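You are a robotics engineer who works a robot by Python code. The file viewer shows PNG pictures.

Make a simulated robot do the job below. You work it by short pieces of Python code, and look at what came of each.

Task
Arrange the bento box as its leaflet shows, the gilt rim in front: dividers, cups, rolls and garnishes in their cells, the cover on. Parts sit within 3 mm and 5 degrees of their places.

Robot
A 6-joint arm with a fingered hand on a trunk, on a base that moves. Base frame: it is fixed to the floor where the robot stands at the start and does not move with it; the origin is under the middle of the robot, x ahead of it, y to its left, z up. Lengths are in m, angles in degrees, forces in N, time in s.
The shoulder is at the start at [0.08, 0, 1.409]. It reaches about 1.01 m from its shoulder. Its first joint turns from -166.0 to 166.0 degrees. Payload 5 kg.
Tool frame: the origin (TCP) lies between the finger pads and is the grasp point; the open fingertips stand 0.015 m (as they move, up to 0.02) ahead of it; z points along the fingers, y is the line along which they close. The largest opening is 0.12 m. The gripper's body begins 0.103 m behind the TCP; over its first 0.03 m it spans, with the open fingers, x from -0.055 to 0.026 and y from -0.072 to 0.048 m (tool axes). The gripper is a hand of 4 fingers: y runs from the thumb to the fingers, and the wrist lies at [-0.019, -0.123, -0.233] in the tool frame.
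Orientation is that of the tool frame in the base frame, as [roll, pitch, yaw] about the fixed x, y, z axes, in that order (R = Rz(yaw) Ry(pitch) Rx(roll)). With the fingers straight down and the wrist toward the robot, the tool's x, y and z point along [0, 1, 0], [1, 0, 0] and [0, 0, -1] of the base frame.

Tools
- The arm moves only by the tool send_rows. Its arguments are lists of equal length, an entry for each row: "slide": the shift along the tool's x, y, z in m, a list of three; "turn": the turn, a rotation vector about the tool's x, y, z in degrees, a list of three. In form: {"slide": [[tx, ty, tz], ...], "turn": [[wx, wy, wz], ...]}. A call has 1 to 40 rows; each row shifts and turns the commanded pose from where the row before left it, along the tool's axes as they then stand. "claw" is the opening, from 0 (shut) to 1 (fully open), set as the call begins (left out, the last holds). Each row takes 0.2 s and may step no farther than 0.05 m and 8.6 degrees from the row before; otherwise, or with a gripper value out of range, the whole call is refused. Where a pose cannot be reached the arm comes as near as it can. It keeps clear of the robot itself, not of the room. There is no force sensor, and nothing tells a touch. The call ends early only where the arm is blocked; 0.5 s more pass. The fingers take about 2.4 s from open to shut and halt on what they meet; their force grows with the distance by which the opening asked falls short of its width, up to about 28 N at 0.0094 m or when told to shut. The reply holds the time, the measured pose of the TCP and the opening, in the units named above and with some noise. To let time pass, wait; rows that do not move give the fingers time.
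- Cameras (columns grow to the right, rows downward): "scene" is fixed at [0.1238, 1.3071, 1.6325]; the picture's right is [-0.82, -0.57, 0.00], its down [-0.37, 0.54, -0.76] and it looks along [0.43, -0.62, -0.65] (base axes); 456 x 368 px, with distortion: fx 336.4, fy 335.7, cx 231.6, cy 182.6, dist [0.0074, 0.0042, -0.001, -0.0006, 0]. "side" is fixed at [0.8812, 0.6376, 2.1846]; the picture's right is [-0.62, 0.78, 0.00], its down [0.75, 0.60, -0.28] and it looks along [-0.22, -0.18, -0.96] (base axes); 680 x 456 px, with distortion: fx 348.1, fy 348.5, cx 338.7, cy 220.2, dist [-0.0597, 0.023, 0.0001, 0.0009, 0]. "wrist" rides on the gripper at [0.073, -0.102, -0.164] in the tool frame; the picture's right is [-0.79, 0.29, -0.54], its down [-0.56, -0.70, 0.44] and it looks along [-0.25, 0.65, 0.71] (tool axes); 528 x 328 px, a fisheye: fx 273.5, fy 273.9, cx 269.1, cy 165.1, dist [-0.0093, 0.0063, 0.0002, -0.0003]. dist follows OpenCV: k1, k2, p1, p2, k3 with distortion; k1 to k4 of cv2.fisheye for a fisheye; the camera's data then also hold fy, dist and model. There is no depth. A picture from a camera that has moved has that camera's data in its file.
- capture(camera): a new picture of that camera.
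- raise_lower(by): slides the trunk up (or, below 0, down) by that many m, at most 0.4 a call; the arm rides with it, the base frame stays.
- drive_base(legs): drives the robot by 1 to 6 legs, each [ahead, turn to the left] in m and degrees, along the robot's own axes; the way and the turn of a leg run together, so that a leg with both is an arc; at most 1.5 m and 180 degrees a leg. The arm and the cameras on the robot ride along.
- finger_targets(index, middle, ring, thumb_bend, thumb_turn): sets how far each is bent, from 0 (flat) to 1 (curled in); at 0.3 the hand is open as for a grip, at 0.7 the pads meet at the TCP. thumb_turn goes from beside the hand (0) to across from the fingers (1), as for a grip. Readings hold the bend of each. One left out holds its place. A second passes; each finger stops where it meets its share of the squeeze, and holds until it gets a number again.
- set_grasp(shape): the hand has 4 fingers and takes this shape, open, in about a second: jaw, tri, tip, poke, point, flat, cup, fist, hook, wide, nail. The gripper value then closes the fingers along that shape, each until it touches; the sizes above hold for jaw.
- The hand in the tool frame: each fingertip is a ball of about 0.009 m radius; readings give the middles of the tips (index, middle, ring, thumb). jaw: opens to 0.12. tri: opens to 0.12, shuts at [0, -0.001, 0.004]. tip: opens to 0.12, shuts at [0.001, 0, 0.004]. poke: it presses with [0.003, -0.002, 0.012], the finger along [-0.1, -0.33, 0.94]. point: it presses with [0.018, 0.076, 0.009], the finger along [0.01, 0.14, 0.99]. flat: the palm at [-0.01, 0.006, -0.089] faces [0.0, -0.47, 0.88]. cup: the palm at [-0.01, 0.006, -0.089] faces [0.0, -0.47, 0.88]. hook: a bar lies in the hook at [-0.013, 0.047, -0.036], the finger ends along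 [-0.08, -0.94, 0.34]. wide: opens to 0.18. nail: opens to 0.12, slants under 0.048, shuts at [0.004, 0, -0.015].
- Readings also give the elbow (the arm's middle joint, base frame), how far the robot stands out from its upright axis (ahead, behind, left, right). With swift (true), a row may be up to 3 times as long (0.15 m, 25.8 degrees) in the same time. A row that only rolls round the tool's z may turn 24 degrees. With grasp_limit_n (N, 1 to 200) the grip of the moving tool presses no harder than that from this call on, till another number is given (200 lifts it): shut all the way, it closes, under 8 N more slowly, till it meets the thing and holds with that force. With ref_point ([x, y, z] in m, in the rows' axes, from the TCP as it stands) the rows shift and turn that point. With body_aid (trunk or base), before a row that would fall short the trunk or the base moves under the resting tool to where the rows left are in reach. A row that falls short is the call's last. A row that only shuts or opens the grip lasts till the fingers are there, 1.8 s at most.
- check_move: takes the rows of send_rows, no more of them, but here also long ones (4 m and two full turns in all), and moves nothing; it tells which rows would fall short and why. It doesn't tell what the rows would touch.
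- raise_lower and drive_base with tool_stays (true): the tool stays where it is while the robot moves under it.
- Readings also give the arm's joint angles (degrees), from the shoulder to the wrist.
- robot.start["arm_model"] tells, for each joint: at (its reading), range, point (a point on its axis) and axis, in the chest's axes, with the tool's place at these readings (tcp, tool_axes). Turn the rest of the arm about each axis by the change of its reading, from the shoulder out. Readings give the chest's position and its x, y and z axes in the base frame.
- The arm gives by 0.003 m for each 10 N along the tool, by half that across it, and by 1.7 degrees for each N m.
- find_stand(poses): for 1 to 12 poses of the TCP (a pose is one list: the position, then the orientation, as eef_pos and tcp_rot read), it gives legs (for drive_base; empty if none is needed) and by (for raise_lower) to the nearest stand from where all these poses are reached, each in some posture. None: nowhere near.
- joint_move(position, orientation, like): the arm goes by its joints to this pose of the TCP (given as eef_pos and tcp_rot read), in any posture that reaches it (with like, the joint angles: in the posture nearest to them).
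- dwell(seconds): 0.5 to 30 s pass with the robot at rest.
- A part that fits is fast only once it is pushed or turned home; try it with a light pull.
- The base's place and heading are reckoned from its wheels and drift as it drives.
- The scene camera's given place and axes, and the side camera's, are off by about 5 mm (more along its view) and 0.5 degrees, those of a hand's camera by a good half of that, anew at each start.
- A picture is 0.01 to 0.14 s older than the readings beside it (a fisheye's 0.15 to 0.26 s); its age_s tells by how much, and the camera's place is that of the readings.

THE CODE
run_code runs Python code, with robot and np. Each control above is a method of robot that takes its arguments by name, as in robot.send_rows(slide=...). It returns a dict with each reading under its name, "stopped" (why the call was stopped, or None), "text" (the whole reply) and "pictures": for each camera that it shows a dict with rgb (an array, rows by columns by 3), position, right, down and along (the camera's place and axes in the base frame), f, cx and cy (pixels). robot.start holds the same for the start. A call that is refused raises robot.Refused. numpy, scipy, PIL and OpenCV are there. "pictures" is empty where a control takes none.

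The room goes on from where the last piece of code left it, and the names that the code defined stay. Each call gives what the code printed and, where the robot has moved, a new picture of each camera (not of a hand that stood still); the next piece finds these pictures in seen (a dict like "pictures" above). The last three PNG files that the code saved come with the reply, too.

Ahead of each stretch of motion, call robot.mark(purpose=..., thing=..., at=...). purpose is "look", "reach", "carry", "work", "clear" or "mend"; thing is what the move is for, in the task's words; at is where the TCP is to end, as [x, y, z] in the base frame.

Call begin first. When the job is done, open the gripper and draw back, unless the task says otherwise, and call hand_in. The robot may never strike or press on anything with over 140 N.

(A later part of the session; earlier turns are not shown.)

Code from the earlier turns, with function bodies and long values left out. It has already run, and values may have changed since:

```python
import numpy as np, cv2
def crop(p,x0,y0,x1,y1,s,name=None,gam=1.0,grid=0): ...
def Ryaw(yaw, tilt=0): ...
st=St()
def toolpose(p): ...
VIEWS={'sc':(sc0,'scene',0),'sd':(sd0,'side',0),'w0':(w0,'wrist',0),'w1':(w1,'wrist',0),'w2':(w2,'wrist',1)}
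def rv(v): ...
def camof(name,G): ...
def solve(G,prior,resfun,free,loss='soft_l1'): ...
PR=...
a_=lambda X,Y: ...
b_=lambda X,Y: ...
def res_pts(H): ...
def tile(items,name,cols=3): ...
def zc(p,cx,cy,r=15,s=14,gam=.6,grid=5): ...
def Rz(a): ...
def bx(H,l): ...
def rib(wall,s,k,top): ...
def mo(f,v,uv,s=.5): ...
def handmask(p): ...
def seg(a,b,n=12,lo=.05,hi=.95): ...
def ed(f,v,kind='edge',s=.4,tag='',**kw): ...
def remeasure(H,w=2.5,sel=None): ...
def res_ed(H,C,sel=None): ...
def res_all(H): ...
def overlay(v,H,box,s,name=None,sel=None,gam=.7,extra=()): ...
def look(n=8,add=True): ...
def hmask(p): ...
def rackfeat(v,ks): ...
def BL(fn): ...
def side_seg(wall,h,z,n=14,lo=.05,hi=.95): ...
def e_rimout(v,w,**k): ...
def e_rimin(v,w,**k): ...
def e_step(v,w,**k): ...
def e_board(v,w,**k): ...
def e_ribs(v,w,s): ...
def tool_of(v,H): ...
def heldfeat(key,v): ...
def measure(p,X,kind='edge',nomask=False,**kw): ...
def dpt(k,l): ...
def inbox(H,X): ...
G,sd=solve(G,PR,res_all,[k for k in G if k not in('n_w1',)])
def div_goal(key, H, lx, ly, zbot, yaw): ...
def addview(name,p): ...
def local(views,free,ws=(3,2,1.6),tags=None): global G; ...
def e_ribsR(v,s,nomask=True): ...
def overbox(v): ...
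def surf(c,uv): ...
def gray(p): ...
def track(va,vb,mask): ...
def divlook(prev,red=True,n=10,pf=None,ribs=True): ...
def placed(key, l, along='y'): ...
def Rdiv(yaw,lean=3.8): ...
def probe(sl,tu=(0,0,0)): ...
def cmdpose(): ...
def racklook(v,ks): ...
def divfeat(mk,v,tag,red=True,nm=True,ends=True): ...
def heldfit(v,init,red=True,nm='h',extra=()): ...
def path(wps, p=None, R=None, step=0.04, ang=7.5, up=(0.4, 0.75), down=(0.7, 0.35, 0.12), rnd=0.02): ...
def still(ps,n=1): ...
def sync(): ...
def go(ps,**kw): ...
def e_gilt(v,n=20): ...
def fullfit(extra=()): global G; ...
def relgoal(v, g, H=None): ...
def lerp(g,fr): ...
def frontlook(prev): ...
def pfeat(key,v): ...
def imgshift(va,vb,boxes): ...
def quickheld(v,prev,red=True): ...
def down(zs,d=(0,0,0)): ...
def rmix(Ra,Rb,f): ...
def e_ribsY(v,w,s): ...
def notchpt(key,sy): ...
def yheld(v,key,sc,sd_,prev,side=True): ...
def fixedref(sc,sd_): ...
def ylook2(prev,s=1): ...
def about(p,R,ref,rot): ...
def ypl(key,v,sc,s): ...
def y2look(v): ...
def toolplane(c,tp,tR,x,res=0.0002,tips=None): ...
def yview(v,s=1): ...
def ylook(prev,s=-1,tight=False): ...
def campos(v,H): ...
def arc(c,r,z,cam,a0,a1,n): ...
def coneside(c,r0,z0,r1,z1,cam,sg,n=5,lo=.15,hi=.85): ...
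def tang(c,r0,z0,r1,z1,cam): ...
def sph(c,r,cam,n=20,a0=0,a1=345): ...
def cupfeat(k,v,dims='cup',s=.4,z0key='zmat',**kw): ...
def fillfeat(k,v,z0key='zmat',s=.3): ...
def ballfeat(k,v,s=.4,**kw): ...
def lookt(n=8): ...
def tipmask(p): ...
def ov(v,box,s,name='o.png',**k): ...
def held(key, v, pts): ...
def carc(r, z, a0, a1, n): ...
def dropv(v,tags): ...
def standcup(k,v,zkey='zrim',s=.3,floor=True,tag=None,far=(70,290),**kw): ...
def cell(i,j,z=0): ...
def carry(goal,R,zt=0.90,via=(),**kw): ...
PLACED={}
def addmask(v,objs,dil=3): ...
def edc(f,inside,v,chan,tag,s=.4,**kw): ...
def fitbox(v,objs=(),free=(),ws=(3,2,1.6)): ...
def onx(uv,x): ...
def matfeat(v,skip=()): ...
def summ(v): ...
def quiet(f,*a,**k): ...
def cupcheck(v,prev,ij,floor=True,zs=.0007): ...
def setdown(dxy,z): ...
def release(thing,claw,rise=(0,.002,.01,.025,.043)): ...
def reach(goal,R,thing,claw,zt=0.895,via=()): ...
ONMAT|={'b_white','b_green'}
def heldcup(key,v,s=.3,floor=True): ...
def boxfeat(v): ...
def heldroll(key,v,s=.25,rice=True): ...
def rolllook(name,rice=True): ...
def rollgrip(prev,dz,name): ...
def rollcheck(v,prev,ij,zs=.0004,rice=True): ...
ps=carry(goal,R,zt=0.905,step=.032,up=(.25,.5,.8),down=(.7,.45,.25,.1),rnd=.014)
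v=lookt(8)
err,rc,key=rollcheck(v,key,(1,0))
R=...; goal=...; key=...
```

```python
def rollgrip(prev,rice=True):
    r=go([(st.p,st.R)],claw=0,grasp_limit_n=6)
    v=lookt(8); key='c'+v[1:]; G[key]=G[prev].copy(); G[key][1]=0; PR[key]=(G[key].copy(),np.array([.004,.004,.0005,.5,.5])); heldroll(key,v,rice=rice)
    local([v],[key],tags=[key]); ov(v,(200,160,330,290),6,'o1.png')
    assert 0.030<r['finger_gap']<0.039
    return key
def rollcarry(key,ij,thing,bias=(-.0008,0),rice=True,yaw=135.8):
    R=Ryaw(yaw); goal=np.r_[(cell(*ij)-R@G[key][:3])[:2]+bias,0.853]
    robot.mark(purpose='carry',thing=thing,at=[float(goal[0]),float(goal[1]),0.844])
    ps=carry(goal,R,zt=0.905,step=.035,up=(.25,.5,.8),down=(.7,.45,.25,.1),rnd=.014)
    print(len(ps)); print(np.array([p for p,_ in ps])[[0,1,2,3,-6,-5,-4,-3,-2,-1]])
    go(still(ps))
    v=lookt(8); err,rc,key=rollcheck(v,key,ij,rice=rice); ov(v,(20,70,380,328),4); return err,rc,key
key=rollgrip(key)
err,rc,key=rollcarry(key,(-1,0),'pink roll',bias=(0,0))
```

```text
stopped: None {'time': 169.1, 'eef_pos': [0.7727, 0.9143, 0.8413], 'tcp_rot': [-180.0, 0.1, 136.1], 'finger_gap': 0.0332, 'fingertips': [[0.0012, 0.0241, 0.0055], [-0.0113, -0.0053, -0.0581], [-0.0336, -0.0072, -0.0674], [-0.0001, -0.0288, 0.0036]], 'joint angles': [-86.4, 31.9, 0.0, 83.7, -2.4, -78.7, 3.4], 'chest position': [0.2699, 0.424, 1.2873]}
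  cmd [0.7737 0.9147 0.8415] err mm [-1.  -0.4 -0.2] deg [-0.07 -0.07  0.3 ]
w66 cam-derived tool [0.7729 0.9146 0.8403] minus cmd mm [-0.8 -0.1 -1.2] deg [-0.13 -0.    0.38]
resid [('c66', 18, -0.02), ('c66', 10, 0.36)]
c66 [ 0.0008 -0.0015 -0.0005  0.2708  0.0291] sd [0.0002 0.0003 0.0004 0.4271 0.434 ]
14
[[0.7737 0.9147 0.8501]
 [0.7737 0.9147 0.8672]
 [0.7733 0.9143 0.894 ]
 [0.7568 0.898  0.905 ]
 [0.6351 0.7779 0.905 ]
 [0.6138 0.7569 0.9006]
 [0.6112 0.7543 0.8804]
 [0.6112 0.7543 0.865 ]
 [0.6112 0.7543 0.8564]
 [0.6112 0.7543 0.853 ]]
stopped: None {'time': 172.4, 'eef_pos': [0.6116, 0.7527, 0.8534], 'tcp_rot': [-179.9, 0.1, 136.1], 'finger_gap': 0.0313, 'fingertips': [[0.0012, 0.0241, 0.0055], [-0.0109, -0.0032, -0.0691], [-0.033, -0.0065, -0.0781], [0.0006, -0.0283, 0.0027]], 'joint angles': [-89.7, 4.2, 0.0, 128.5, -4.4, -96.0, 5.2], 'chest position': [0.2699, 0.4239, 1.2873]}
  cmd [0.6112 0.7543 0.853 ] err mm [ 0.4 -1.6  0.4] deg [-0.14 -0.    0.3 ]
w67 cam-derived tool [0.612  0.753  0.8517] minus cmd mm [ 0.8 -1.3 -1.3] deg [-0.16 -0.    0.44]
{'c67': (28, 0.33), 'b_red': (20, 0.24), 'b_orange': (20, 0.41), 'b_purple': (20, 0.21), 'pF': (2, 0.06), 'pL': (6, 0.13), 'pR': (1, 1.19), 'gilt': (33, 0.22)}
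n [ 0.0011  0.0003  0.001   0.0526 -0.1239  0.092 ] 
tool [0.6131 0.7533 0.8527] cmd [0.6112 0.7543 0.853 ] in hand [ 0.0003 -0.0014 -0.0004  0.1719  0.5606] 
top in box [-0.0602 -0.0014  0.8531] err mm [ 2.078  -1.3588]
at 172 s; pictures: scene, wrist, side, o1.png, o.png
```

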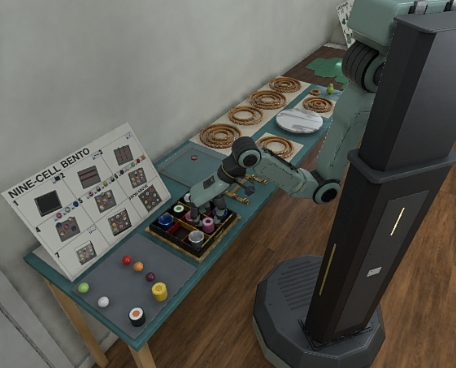

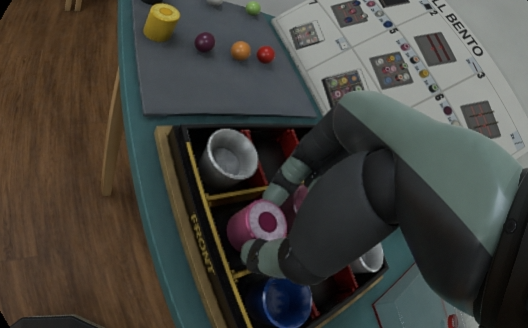

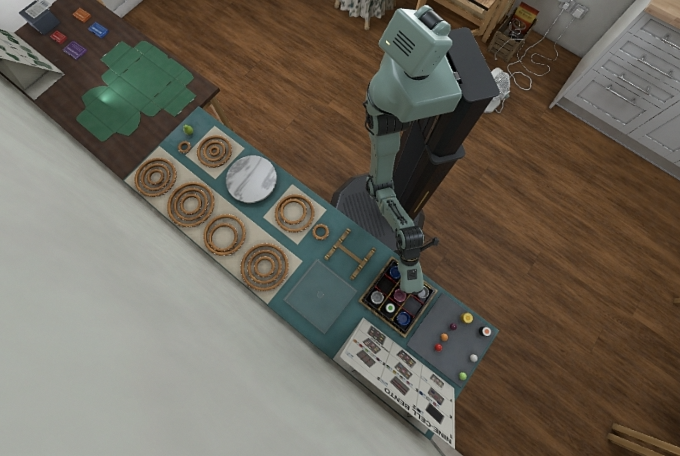

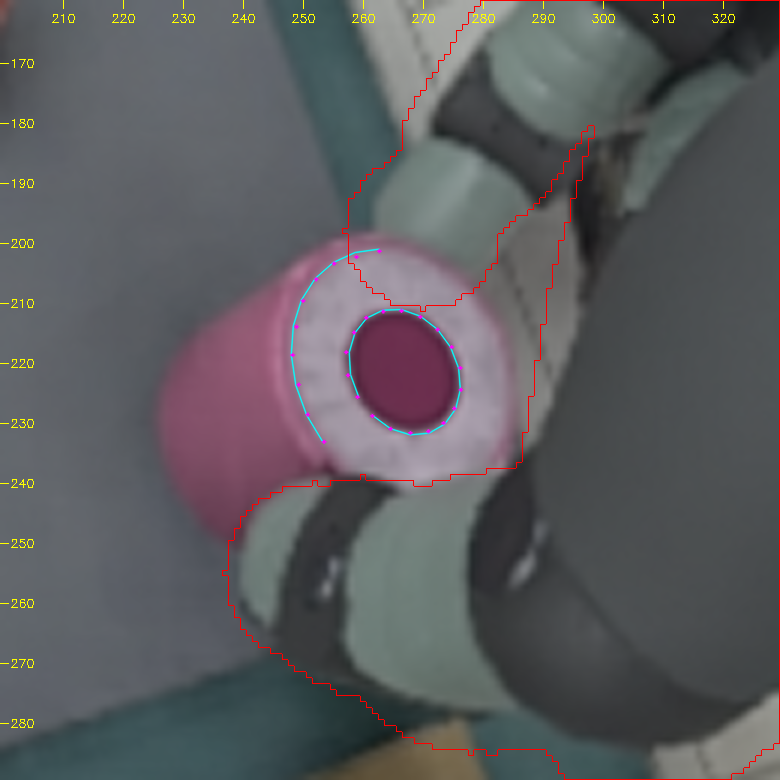

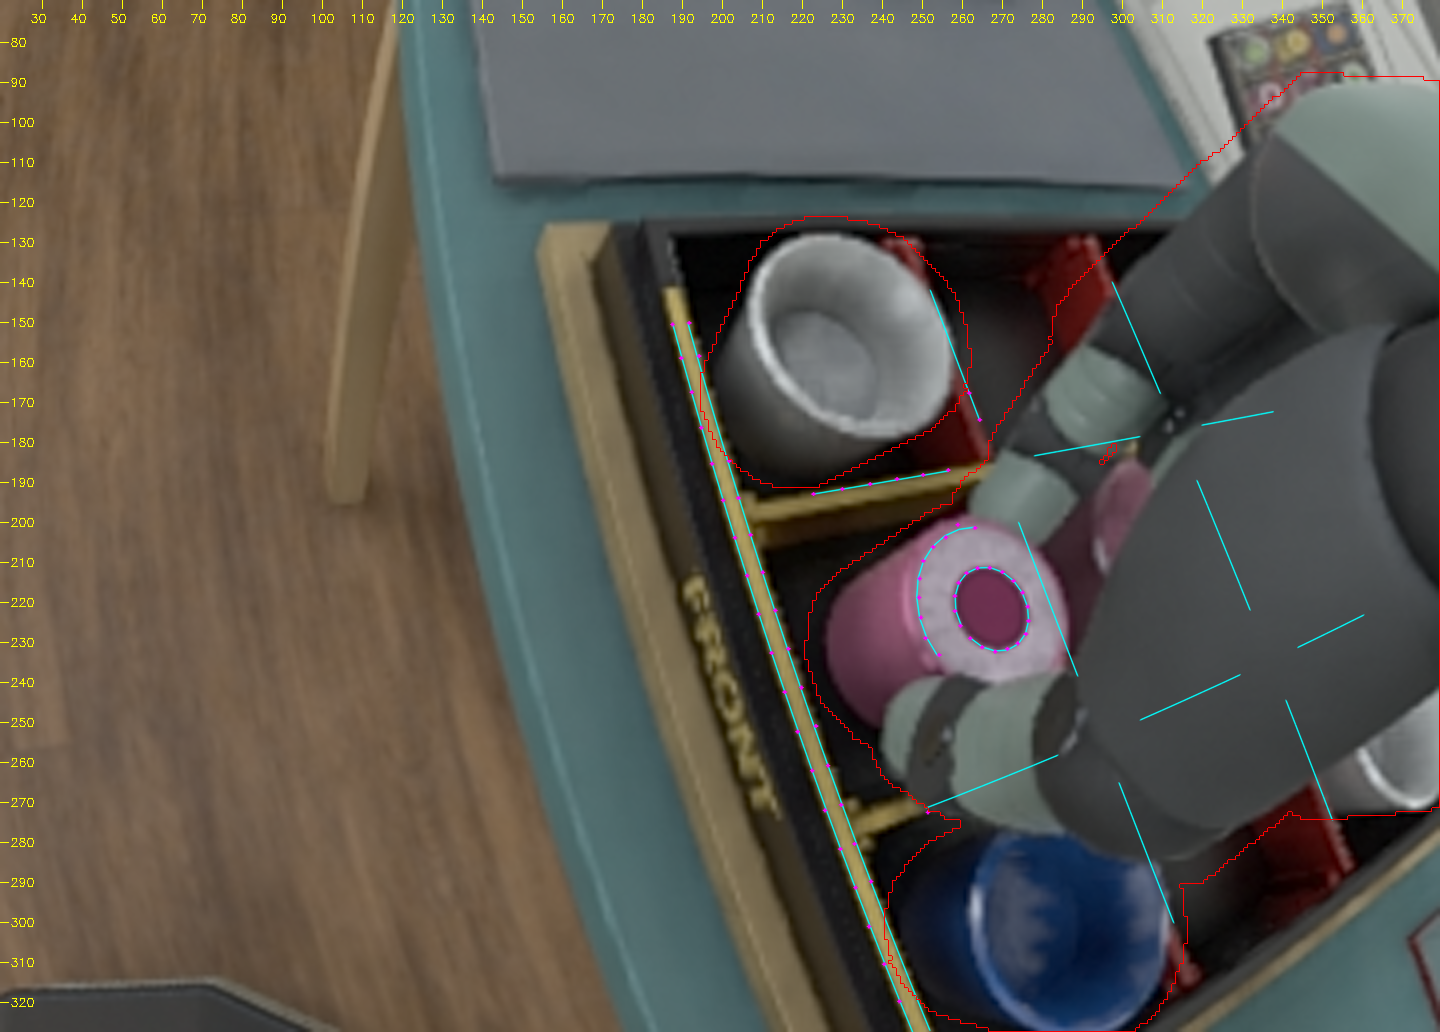

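```python
setdown([-.0016,.001],0.8433)
v=lookt(8); err,rc,key=rollcheck(v,key,(-1,0))
if np.linalg.norm(err)<.0015:
    release('pink roll',0.35)
    PLACED['pink_roll']=(cell(-1,0)[:2],.0185,.809,.0185,.845)
    va=lookt(8); crop(VIEWS[va][0],110,100,410,328,3,'w1.png',gam=.7)
    R=Ryaw(135.8); goal=np.r_[G['yellow_roll']-(R@[.0005,.0005,0])[:2]+[0.0003,-.0008],0.842]
    reach(goal,R,'yellow roll',0.45)
    key=rolllook('yellow_roll',rice=False)
```

```text
stopped: None {'time': 173.4, 'eef_pos': [0.6082, 0.7557, 0.8442], 'tcp_rot': [-180.0, 0.1, 136.1], 'finger_gap': 0.0313, 'fingertips': [[0.0003, 0.0232, 0.0047], [-0.0109, -0.0032, -0.0691], [-0.033, -0.0065, -0.0781], [0.0006, -0.0283, 0.0027]], 'joint angles': [-90.3, 3.2, 0.0, 127.7, -4.7, -94.2, 5.8], 'chest position': [0.2697, 0.4237, 1.2873]}
  cmd [0.6096 0.7553 0.8433] err mm [-1.4  0.4  0.9] deg [-0.07 -0.07  0.3 ]
w68 cam-derived tool [0.6081 0.7544 0.8425] minus cmd mm [-1.5 -0.9 -0.8] deg [-0.06 -0.09  0.46]
{'c68': (28, 0.4), 'b_red': (20, 0.17), 'b_orange': (20, 0.48), 'b_purple': (20, 0.2), 'pF': (1, 0.14), 'pL': (6, 0.24), 'gilt': (28, 0.21)}
n [ 0.0017 -0.0004  0.001  -0.0613 -0.0707  0.0815] 
tool [0.6099 0.754  0.8434] cmd [0.6096 0.7553 0.8433] in hand [ 0.0004 -0.0014 -0.0004 -0.0486  0.9002] 
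top in box [-0.0635 -0.0005  0.8439] err mm [-1.1801 -0.5238]
stopped: None {'time': 175.7, 'eef_pos': [0.6079, 0.7544, 0.8853], 'tcp_rot': [179.9, 0.1, 136.1], 'finger_gap': 0.0414, 'fingertips': [[0.0002, 0.03, 0.0054], [-0.0106, -0.0056, -0.0563], [-0.0332, -0.0094, -0.0664], [0.0, -0.0311, 0.0037]], 'joint angles': [-90.3, 7.2, 0.0, 131.5, -4.8, -101.9, 5.1], 'chest position': [0.2699, 0.4239, 1.2872]}
  cmd [0.6096 0.7553 0.8863] err mm [-1.7 -0.9 -1. ] deg [ 0.   -0.14  0.3 ]
w69 cam-derived tool [0.6087 0.7545 0.8853] minus cmd mm [-0.9 -0.8 -1. ] deg [-0.11 -0.19  0.47]
12
stopped: None {'time': 178.4, 'eef_pos': [0.5775, 1.0079, 0.8404], 'tcp_rot': [-179.9, 0.2, 136.1], 'finger_gap': 0.0508, 'fingertips': [[-0.0002, 0.0358, 0.0051], [-0.0119, -0.0043, -0.0556], [-0.0332, -0.0094, -0.0664], [0.0007, -0.037, 0.0041]], 'joint angles': [-108.6, 29.9, 0.0, 87.1, -15.5, -83.3, 23.1], 'chest position': [0.2699, 0.4241, 1.2873]}
  cmd [0.5781 1.0075 0.842 ] err mm [-0.6  0.4 -1.6] deg [-0.21 -0.07  0.3 ]
w70 cam-derived tool [0.5759 1.0079 0.8389] minus cmd mm [-2.1  0.4 -3.1] deg [-0.14 -0.13  0.52]
{'salmon_roll': (14, 0.17), 'b_white': (13, 0.38)}
[0.5775 1.0083 0.8409] [ 0.0003  0.0006 -0.0001]
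resid [('c70', 18, -0.06)]
c70 [ 0.0004  0.0001 -0.0005 -0.154  -0.0199] sd [0.0003 0.0004 0.0006 0.288  0.2898]
at 178 s; pictures: scene, wrist, side, w1.png, o1.png
```

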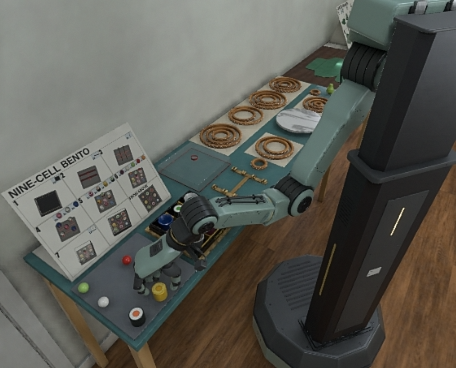

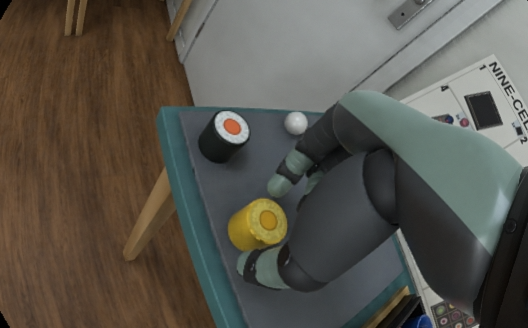

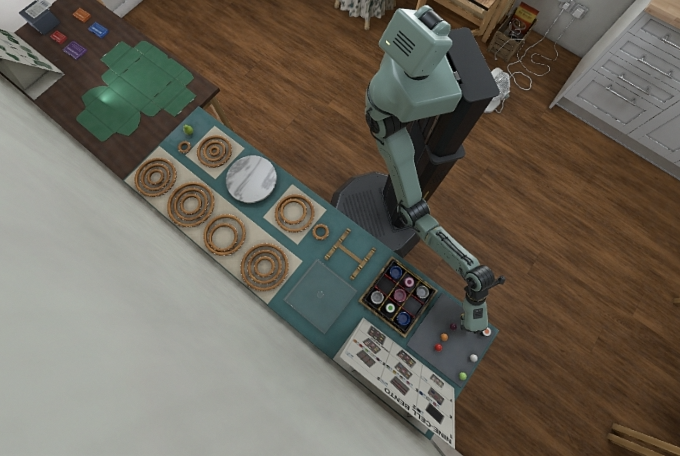

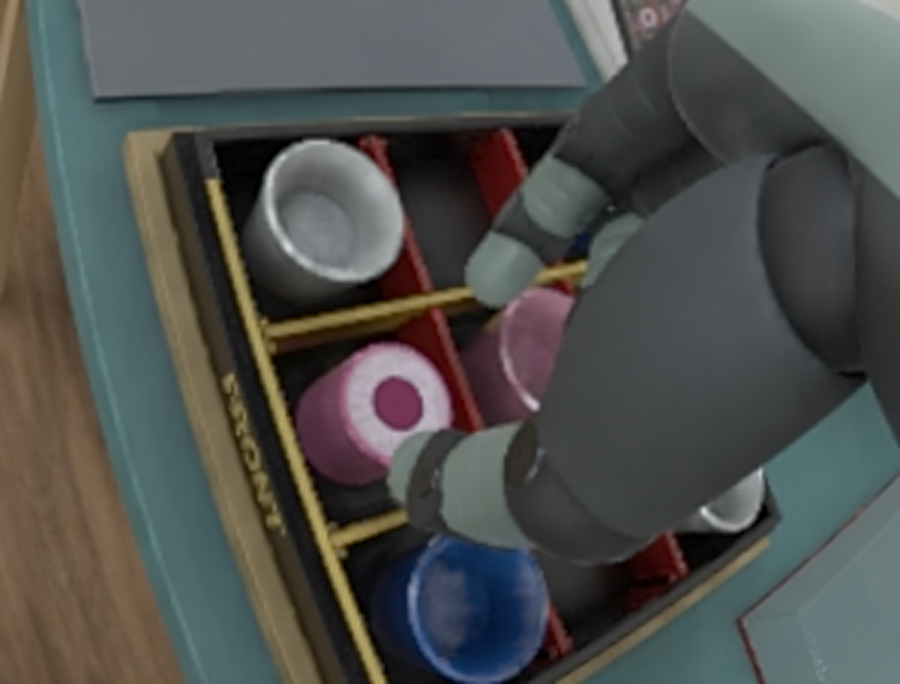

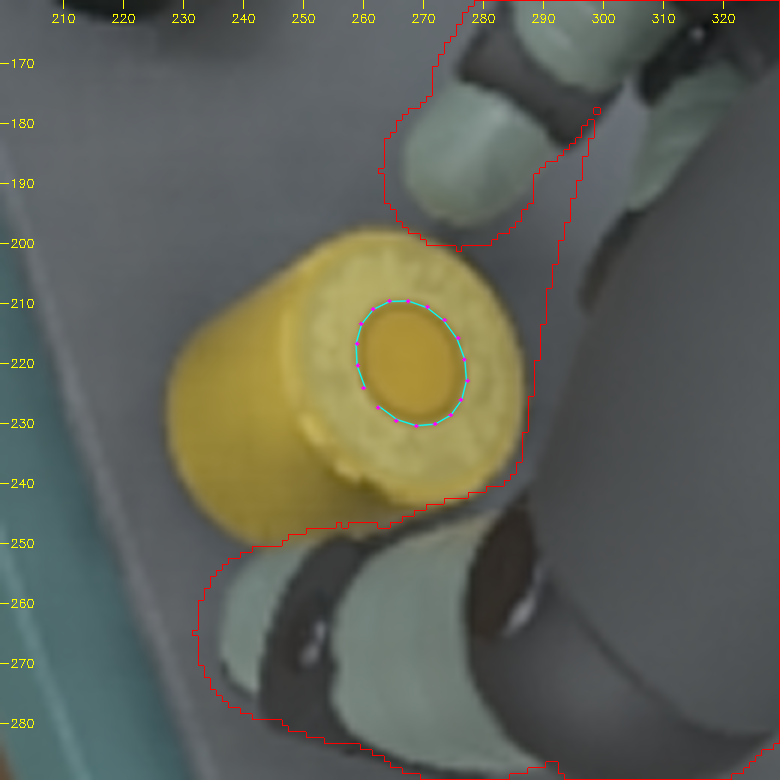

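```python
key=rollgrip(key,rice=False)
err,rc,key=rollcarry(key,(0,1),'yellow roll',bias=(-.0009,.0004),rice=False)
```

```text
stopped: None {'time': 179.9, 'eef_pos': [0.5775, 1.0081, 0.8402], 'tcp_rot': [-179.9, 0.1, 136.1], 'finger_gap': 0.033, 'fingertips': [[0.0012, 0.0227, 0.0053], [-0.0114, -0.0044, -0.0614], [-0.0336, -0.0077, -0.0717], [0.0, -0.0282, 0.003]], 'joint angles': [-108.6, 29.9, 0.0, 87.1, -15.5, -83.2, 23.1], 'chest position': [0.2699, 0.424, 1.2873]}
  cmd [0.5781 1.0075 0.842 ] err mm [-0.6  0.6 -1.8] deg [-0.14 -0.    0.3 ]
w71 cam-derived tool [0.5759 1.008  0.8388] minus cmd mm [-2.1  0.5 -3.2] deg [-0.09 -0.14  0.52]
resid [('c71', 18, -0.13)]
c71 [-0.0006 -0.0017 -0.001  -0.8716 -0.1421] sd [0.0002 0.0003 0.0005 0.4548 0.4562]
14
[[0.5781 1.0075 0.8501]
 [0.5781 1.0075 0.8663]
 [0.5781 1.0073 0.892 ]
 [0.5867 0.99   0.905 ]
 [0.6583 0.8451 0.905 ]
 [0.67   0.8215 0.899 ]
 [0.6711 0.8192 0.8789]
 [0.6711 0.8192 0.8643]
 [0.6711 0.8192 0.8562]
 [0.6711 0.8192 0.853 ]]
stopped: None {'time': 183.1, 'eef_pos': [0.6713, 0.8192, 0.8522], 'tcp_rot': [-179.9, 0.0, 136.2], 'finger_gap': 0.033, 'fingertips': [[0.0012, 0.0227, 0.0053], [-0.0108, -0.003, -0.0692], [-0.0334, -0.0054, -0.0785], [0.0, -0.0282, 0.003]], 'joint angles': [-88.5, 14.9, 0.0, 113.4, -3.7, -91.5, 4.6], 'chest position': [0.27, 0.4239, 1.2873]}
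  cmd [0.6711 0.8192 0.853 ] err mm [ 0.2 -0.  -0.8] deg [-0.07  0.07  0.4 ]
w72 cam-derived tool [0.6721 0.819  0.8511] minus cmd mm [ 1.  -0.3 -1.9] deg [-0.08  0.03  0.4 ]
{'c72': (18, 0.15), 'b_red': (20, 0.27), 'b_green': (20, 0.64), 'b_orange': (20, 0.44), 'b_purple': (20, 0.27), 'pF': (6, 0.13), 'pL': (7, 0.11), 'pR': (4, 0.08), 'gilt': (15, 0.11), 'boardL': (10, 0.21)}
n [ 0.0007 -0.0001  0.0005 -0.0721  0.0159  0.1353] 
tool [0.6729 0.8189 0.8516] cmd [0.6711 0.8192 0.853 ] in hand [-0.0005 -0.0016 -0.0011 -2.2228 -0.1629] 
top in box [0.0009 0.0626 0.8527] err mm [0.9092 0.3446]
at 183 s; pictures: scene, wrist, side, o1.png, o.png
```

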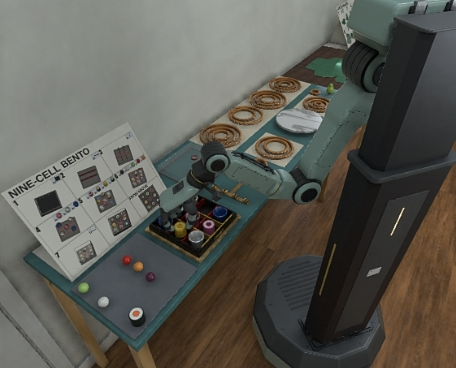

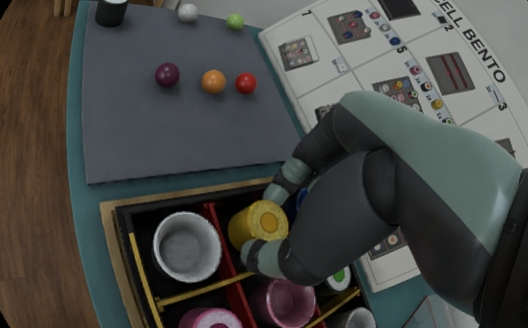

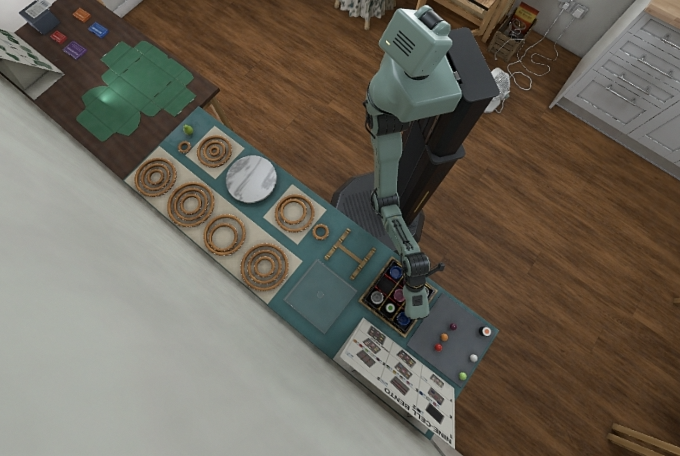

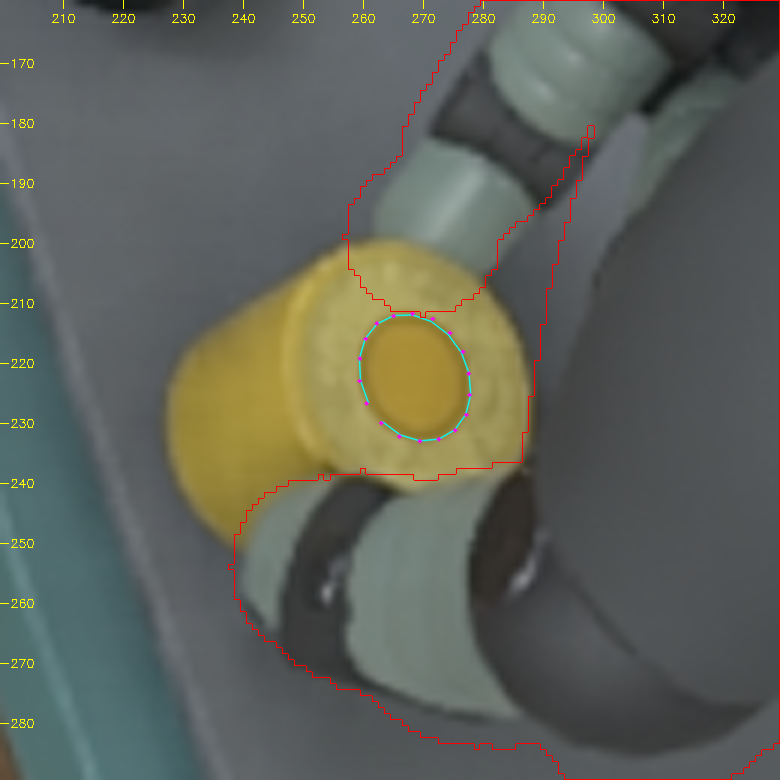

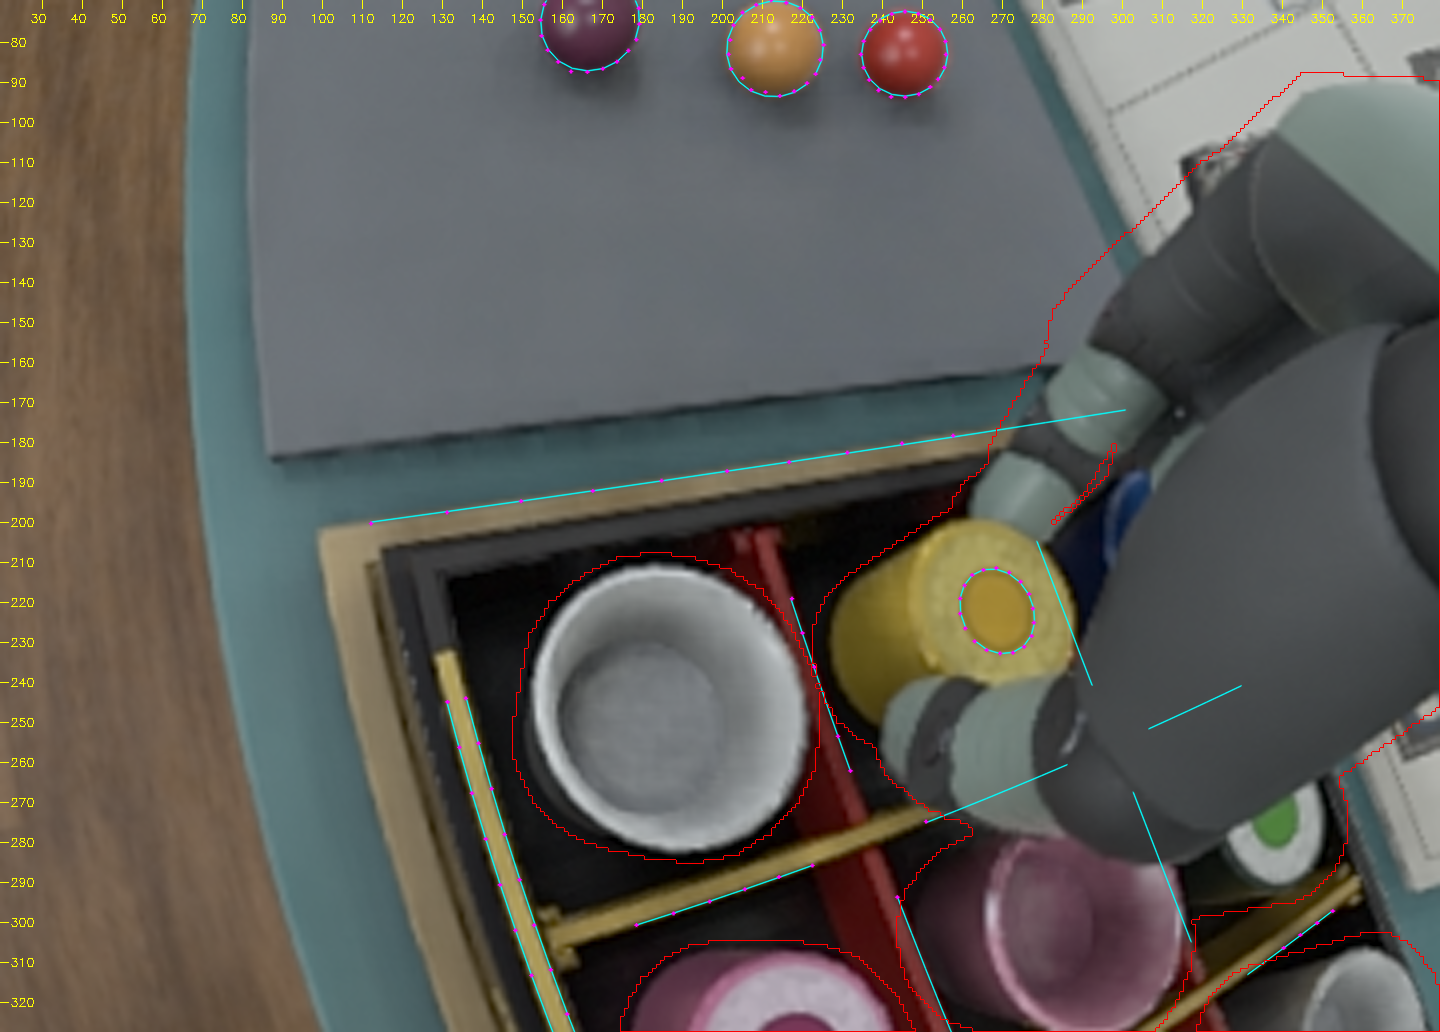

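```python
setdown([-.0009,-.0006],0.8436)
v=lookt(8); err,rc,key=rollcheck(v,key,(0,1),rice=False)
if np.linalg.norm(err+[.0004,.0004])<.0015:
    release('yellow roll',0.35)
    PLACED['yellow_roll']=(cell(0,1)[:2],.0185,.809,.0185,.845)
    va=lookt(8); crop(VIEWS[va][0],110,100,410,328,3,'w1.png',gam=.7)
    R=Ryaw(135.8); goal=np.r_[G['salmon_roll']-(R@[.0005,-.0008,0])[:2]+[0.0005,-.0005],0.8422]
    reach(goal,R,'salmon roll',0.45)
    key=rolllook('salmon_roll')
```

```text
stopped: None {'time': 184.2, 'eef_pos': [0.6693, 0.8173, 0.843], 'tcp_rot': [180.0, 0.1, 136.1], 'finger_gap': 0.033, 'fingertips': [[0.0012, 0.0227, 0.0053], [-0.0108, -0.003, -0.0692], [-0.0334, -0.0054, -0.0785], [0.0, -0.0282, 0.003]], 'joint angles': [-88.6, 14.0, 0.0, 113.1, -3.7, -90.4, 4.7], 'chest position': [0.2699, 0.4239, 1.2873]}
  cmd [0.6702 0.8186 0.8436] err mm [-0.9 -1.3 -0.6] deg [-0.07 -0.07  0.3 ]
w73 cam-derived tool [0.6716 0.8174 0.8424] minus cmd mm [ 1.4 -1.3 -1.2] deg [-0.1  -0.01  0.43]
{'c73': (18, 0.13), 'b_red': (20, 0.28), 'b_green': (20, 0.58), 'b_orange': (20, 0.26), 'b_purple': (20, 0.23), 'pF': (2, 0.18), 'pL': (6, 0.08), 'pR': (5, 0.06), 'gilt': (16, 0.15), 'boardL': (10, 0.22)}
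n [-0.0001  0.0005  0.0004 -0.0493  0.0249  0.0914] 
tool [0.6715 0.8179 0.8428] cmd [0.6702 0.8186 0.8436] in hand [-0.0005 -0.0017 -0.0012 -2.8897 -0.0154] 
top in box [-0.0005  0.0616  0.844 ] err mm [-0.5283 -0.6716]
stopped: None {'time': 186.5, 'eef_pos': [0.6687, 0.8169, 0.8873], 'tcp_rot': [180.0, 0.1, 136.1], 'finger_gap': 0.0423, 'fingertips': [[0.0005, 0.0305, 0.0049], [-0.0111, -0.0046, -0.0563], [-0.0329, -0.0076, -0.0661], [0.0001, -0.0303, 0.0028]], 'joint angles': [-88.7, 17.5, 0.0, 116.8, -3.8, -97.5, 4.3], 'chest position': [0.2699, 0.4239, 1.2872]}
  cmd [0.6702 0.8186 0.8866] err mm [-1.5 -1.7  0.7] deg [-0.07 -0.07  0.3 ]
w74 cam-derived tool [0.6682 0.8167 0.8855] minus cmd mm [-2.  -2.  -1.1] deg [-0.14  0.08  0.33]
13
stopped: None {'time': 189.4, 'eef_pos': [0.575, 1.0902, 0.8412], 'tcp_rot': [-179.9, 0.2, 136.2], 'finger_gap': 0.0525, 'fingertips': [[0.0001, 0.0362, 0.0051], [-0.0109, -0.0035, -0.0551], [-0.0329, -0.0076, -0.0661], [0.0005, -0.0366, 0.0027]], 'joint angles': [-111.1, 41.7, 0.0, 65.7, -17.4, -74.7, 28.1], 'chest position': [0.2699, 0.4241, 1.2873]}
  cmd [0.5763 1.0916 0.8422] err mm [-1.3 -1.4 -1. ] deg [-0.21 -0.07  0.4 ]
w75 cam-derived tool [0.574  1.0892 0.8398] minus cmd mm [-2.2 -2.4 -2.4] deg [-0.18 -0.13  0.43]
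{'b_red': (18, 0.36), 'b_orange': (20, 0.62), 'b_purple': (20, 0.57)}
[0.5751 1.0924 0.8422] [-0.0002 -0.0005  0.0012]
resid [('c75', 18, -0.03), ('c75', 10, 0.16)]
c75 [ 0.0001  0.0016  0.0016 -0.071  -0.0161] sd [0.0002 0.0003 0.0005 0.2828 0.2833]
at 189 s; pictures: scene, wrist, side, w1.png, o1.png
```

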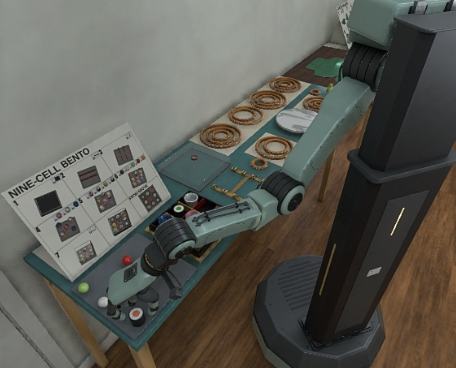

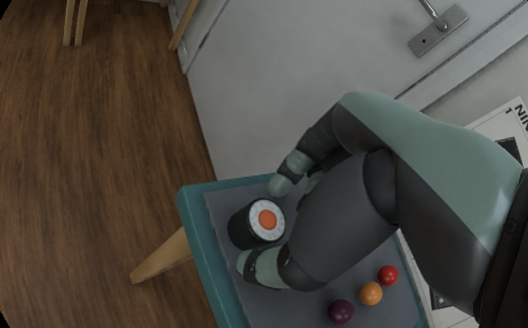

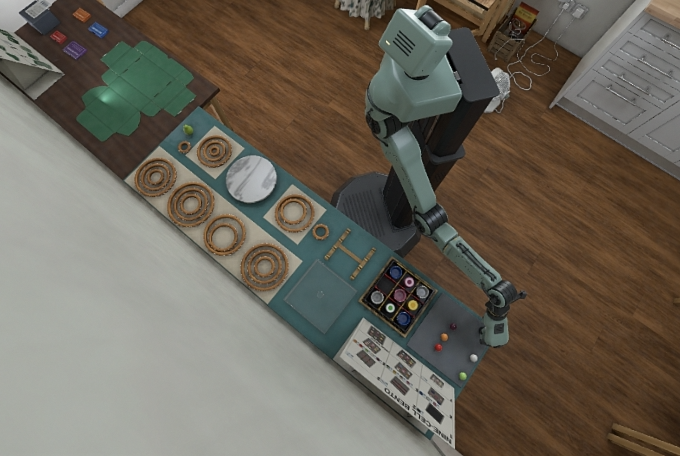

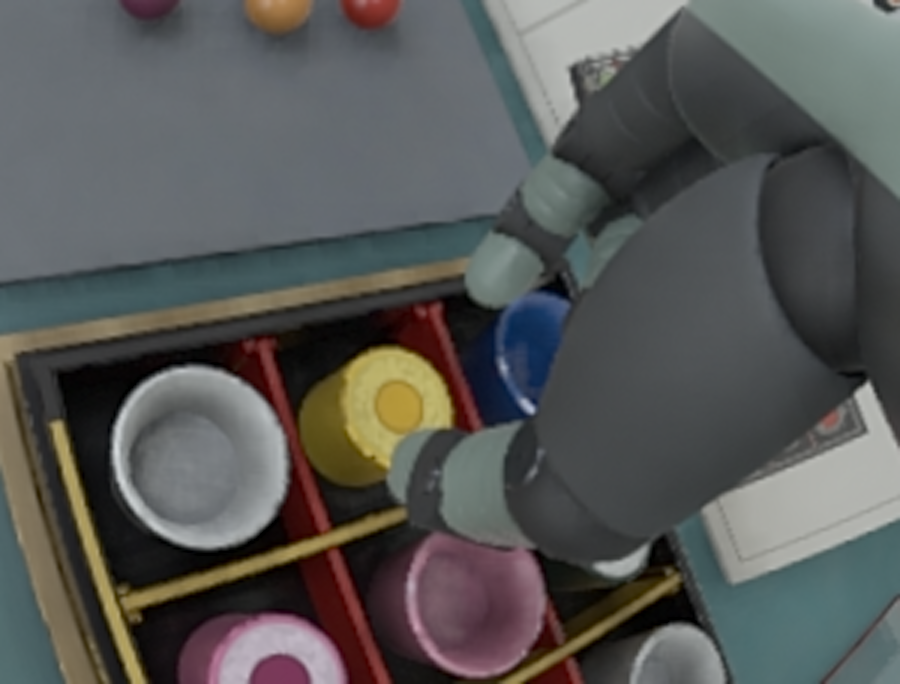

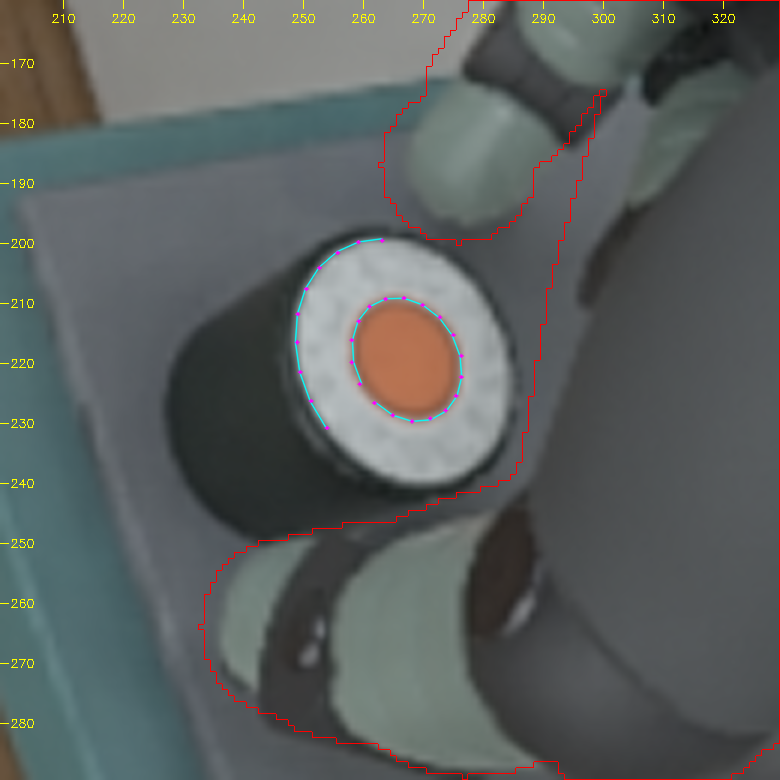

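```python
go([(st.p+st.R@np.array([0,.0022,.0007]),st.R)])
G[key][1]-=.0022; G[key][2]=.0004
key=rollgrip(key)
err,rc,key=rollcarry(key,(0,-1),'salmon roll',bias=(-.0012,.0006))
```

```text
stopped: None {'time': 189.9, 'eef_pos': [0.5757, 1.0915, 0.8408], 'tcp_rot': [180.0, 0.1, 136.0], 'finger_gap': 0.0525, 'fingertips': [[0.0001, 0.0362, 0.0051], [-0.0109, -0.0035, -0.0551], [-0.0329, -0.0076, -0.0661], [0.0005, -0.0366, 0.0027]], 'joint angles': [-111.0, 42.0, 0.0, 64.9, -17.4, -74.3, 28.1], 'chest position': [0.27, 0.4242, 1.2873]}
  cmd [0.5778 1.0931 0.8415] err mm [-2.1 -1.6 -0.7] deg [-0.07 -0.07  0.2 ]
stopped: None {'time': 191.6, 'eef_pos': [0.5757, 1.0916, 0.8407], 'tcp_rot': [180.0, 0.0, 136.0], 'finger_gap': 0.0319, 'fingertips': [[0.0016, 0.0245, 0.0046], [-0.0107, -0.0045, -0.0607], [-0.0323, -0.0081, -0.0715], [-0.0002, -0.0278, 0.0038]], 'joint angles': [-111.0, 42.0, 0.0, 64.9, -17.4, -74.2, 28.2], 'chest position': [0.2699, 0.424, 1.2873]}
  cmd [0.5778 1.0931 0.8415] err mm [-2.1 -1.5 -0.8] deg [ 0.  -0.   0.2]
w76 cam-derived tool [0.5755 1.0916 0.839 ] minus cmd mm [-2.3 -1.5 -2.5] deg [-0.15  0.02  0.47]
resid [('c76', 18, -0.1), ('c76', 10, 0.05)]
c76 [-0.0009 -0.0002  0.0002 -0.4158 -0.2286] sd [0.0002 0.0003 0.0004 0.4309 0.43  ]
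19
[[0.5778 1.0931 0.8502]
 [0.5778 1.0931 0.8677]
 [0.578  1.0925 0.895 ]
 [0.5837 1.0682 0.905 ]
 [0.6632 0.728  0.905 ]
 [0.6703 0.6977 0.9012]
 [0.6713 0.6936 0.881 ]
 [0.6713 0.6936 0.8652]
 [0.6713 0.6936 0.8565]
 [0.6713 0.6936 0.853 ]]
stopped: None {'time': 196.0, 'eef_pos': [0.6713, 0.6935, 0.8519], 'tcp_rot': [179.9, 0.0, 136.0], 'finger_gap': 0.0318, 'fingertips': [[0.0016, 0.0245, 0.0046], [-0.0112, -0.0021, -0.0693], [-0.0324, -0.0053, -0.0779], [-0.0002, -0.0278, 0.0038]], 'joint angles': [-75.5, 3.8, 0.0, 128.6, 4.1, -95.6, -5.3], 'chest position': [0.2699, 0.4238, 1.2873]}
  cmd [0.6713 0.6936 0.853 ] err mm [ 0.  -0.1 -1.1] deg [ 0.07 -0.07  0.2 ]
w77 cam-derived tool [0.6719 0.6932 0.8499] minus cmd mm [ 0.7 -0.4 -3.1] deg [-0.15 -0.05  0.42]
{'c77': (28, 0.16), 'b_red': (20, 0.27), 'b_orange': (20, 0.53), 'pB': (2, 0.41), 'pF': (7, 0.17), 'pL': (5, 0.71), 'pR': (12, 0.17), 'gilt': (40, 0.15)}
n [0.0022 0.0007 0.0002 0.0686 0.0156 0.1206] 
tool [0.6742 0.6939 0.8501] cmd [0.6713 0.6936 0.853 ] in hand [-0.0009 -0.0002  0.0002 -0.988  -0.3429] 
top in box [ 0.0017 -0.0616  0.8499] err mm [1.693  0.7293]
at 196 s; pictures: scene, wrist, side, o1.png, o.png
```

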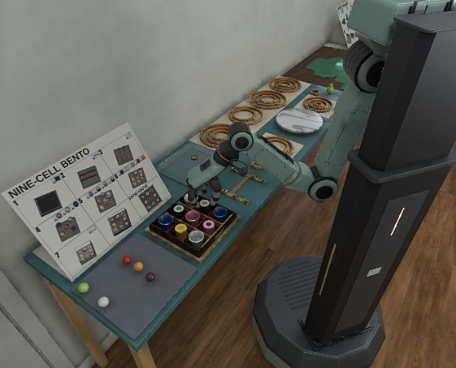

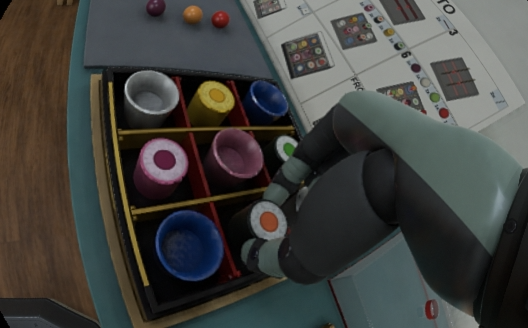

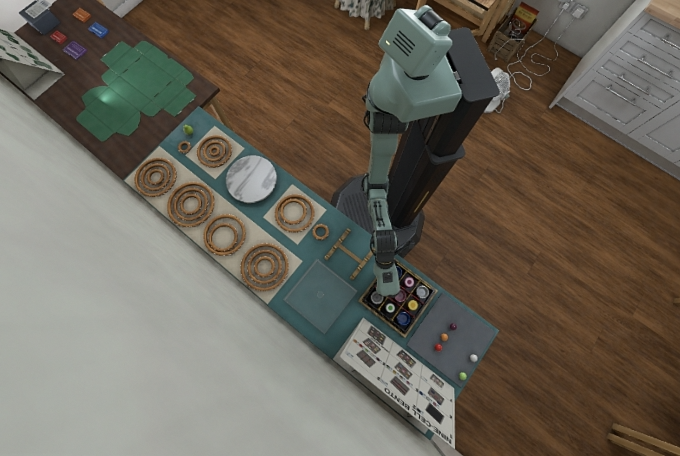

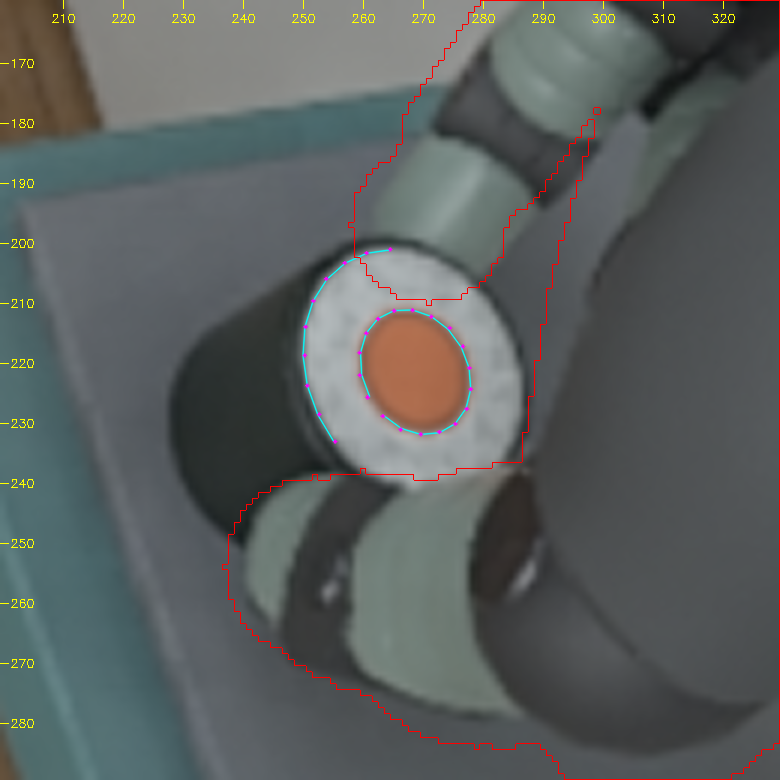

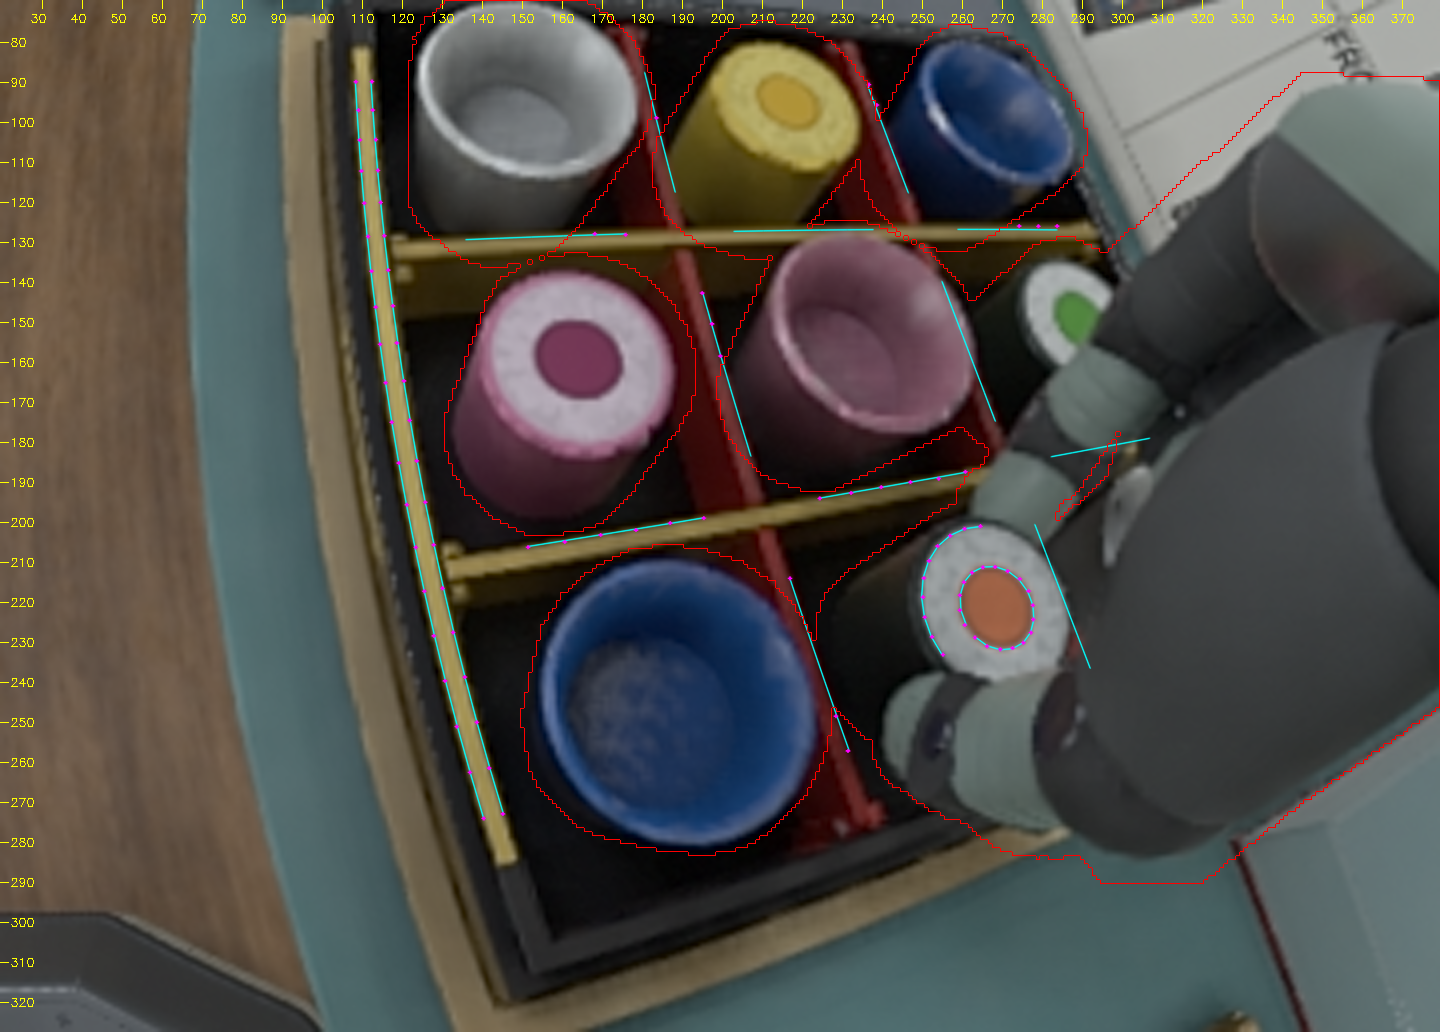

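```python
setdown([-.001,-.0006],0.8458)
v=lookt(8); err,rc,key=rollcheck(v,key,(0,-1))
if np.linalg.norm(err)<.0015:
    release('salmon roll',0.35)
    PLACED['salmon_roll']=(cell(0,-1)[:2],.0185,.809,.0185,.845)
    va=lookt(8); crop(VIEWS[va][0],80,70,380,328,4,'w1.png',gam=.7); print(va)
```

```text
stopped: None {'time': 196.9, 'eef_pos': [0.6692, 0.6913, 0.8449], 'tcp_rot': [180.0, 0.0, 136.0], 'finger_gap': 0.0318, 'fingertips': [[0.0016, 0.0245, 0.0046], [-0.0112, -0.0021, -0.0693], [-0.0324, -0.0053, -0.0779], [-0.0002, -0.0278, 0.0038]], 'joint angles': [-75.6, 2.8, 0.0, 128.4, 4.1, -94.5, -5.4], 'chest position': [0.2698, 0.4239, 1.2873]}
  cmd [0.6703 0.693  0.8458] err mm [-1.1 -1.7 -0.9] deg [ 0.  -0.   0.2]
w78 cam-derived tool [0.67   0.6925 0.8431] minus cmd mm [-0.2 -0.6 -2.7] deg [-0.11 -0.06  0.39]
{'c78': (28, 0.16), 'b_red': (20, 0.18), 'pF': (6, 0.16), 'pL': (5, 0.87), 'pR': (11, 0.2), 'gilt': (40, 0.13)}
n [0.0022 0.0016 0.0016 0.147  0.0473 0.1356] 
tool [0.6722 0.694  0.8447] cmd [0.6703 0.693  0.8458] in hand [-0.0009 -0.0002  0.0003 -1.2809 -0.3553] 
top in box [-0.0002 -0.0614  0.8444] err mm [-0.1718  0.8589]
stopped: None {'time': 199.2, 'eef_pos': [0.6711, 0.6912, 0.889], 'tcp_rot': [179.9, 0.0, 136.0], 'finger_gap': 0.0428, 'fingertips': [[0.0008, 0.0299, 0.005], [-0.013, -0.0047, -0.0554], [-0.0341, -0.0078, -0.0656], [-0.0011, -0.0322, 0.0033]], 'joint angles': [-75.4, 7.5, 0.0, 132.1, 4.4, -102.8, -4.9], 'chest position': [0.2699, 0.4239, 1.2872]}
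  cmd [0.6703 0.693  0.8888] err mm [ 0.8 -1.8  0.2] deg [ 0.07 -0.07  0.2 ]
w79 cam-derived tool [0.6713 0.6928 0.8888] minus cmd mm [ 1.1 -0.2  0. ] deg [-0.09 -0.07  0.53]
w79
at 199 s; pictures: scene, wrist, side, w1.png
```

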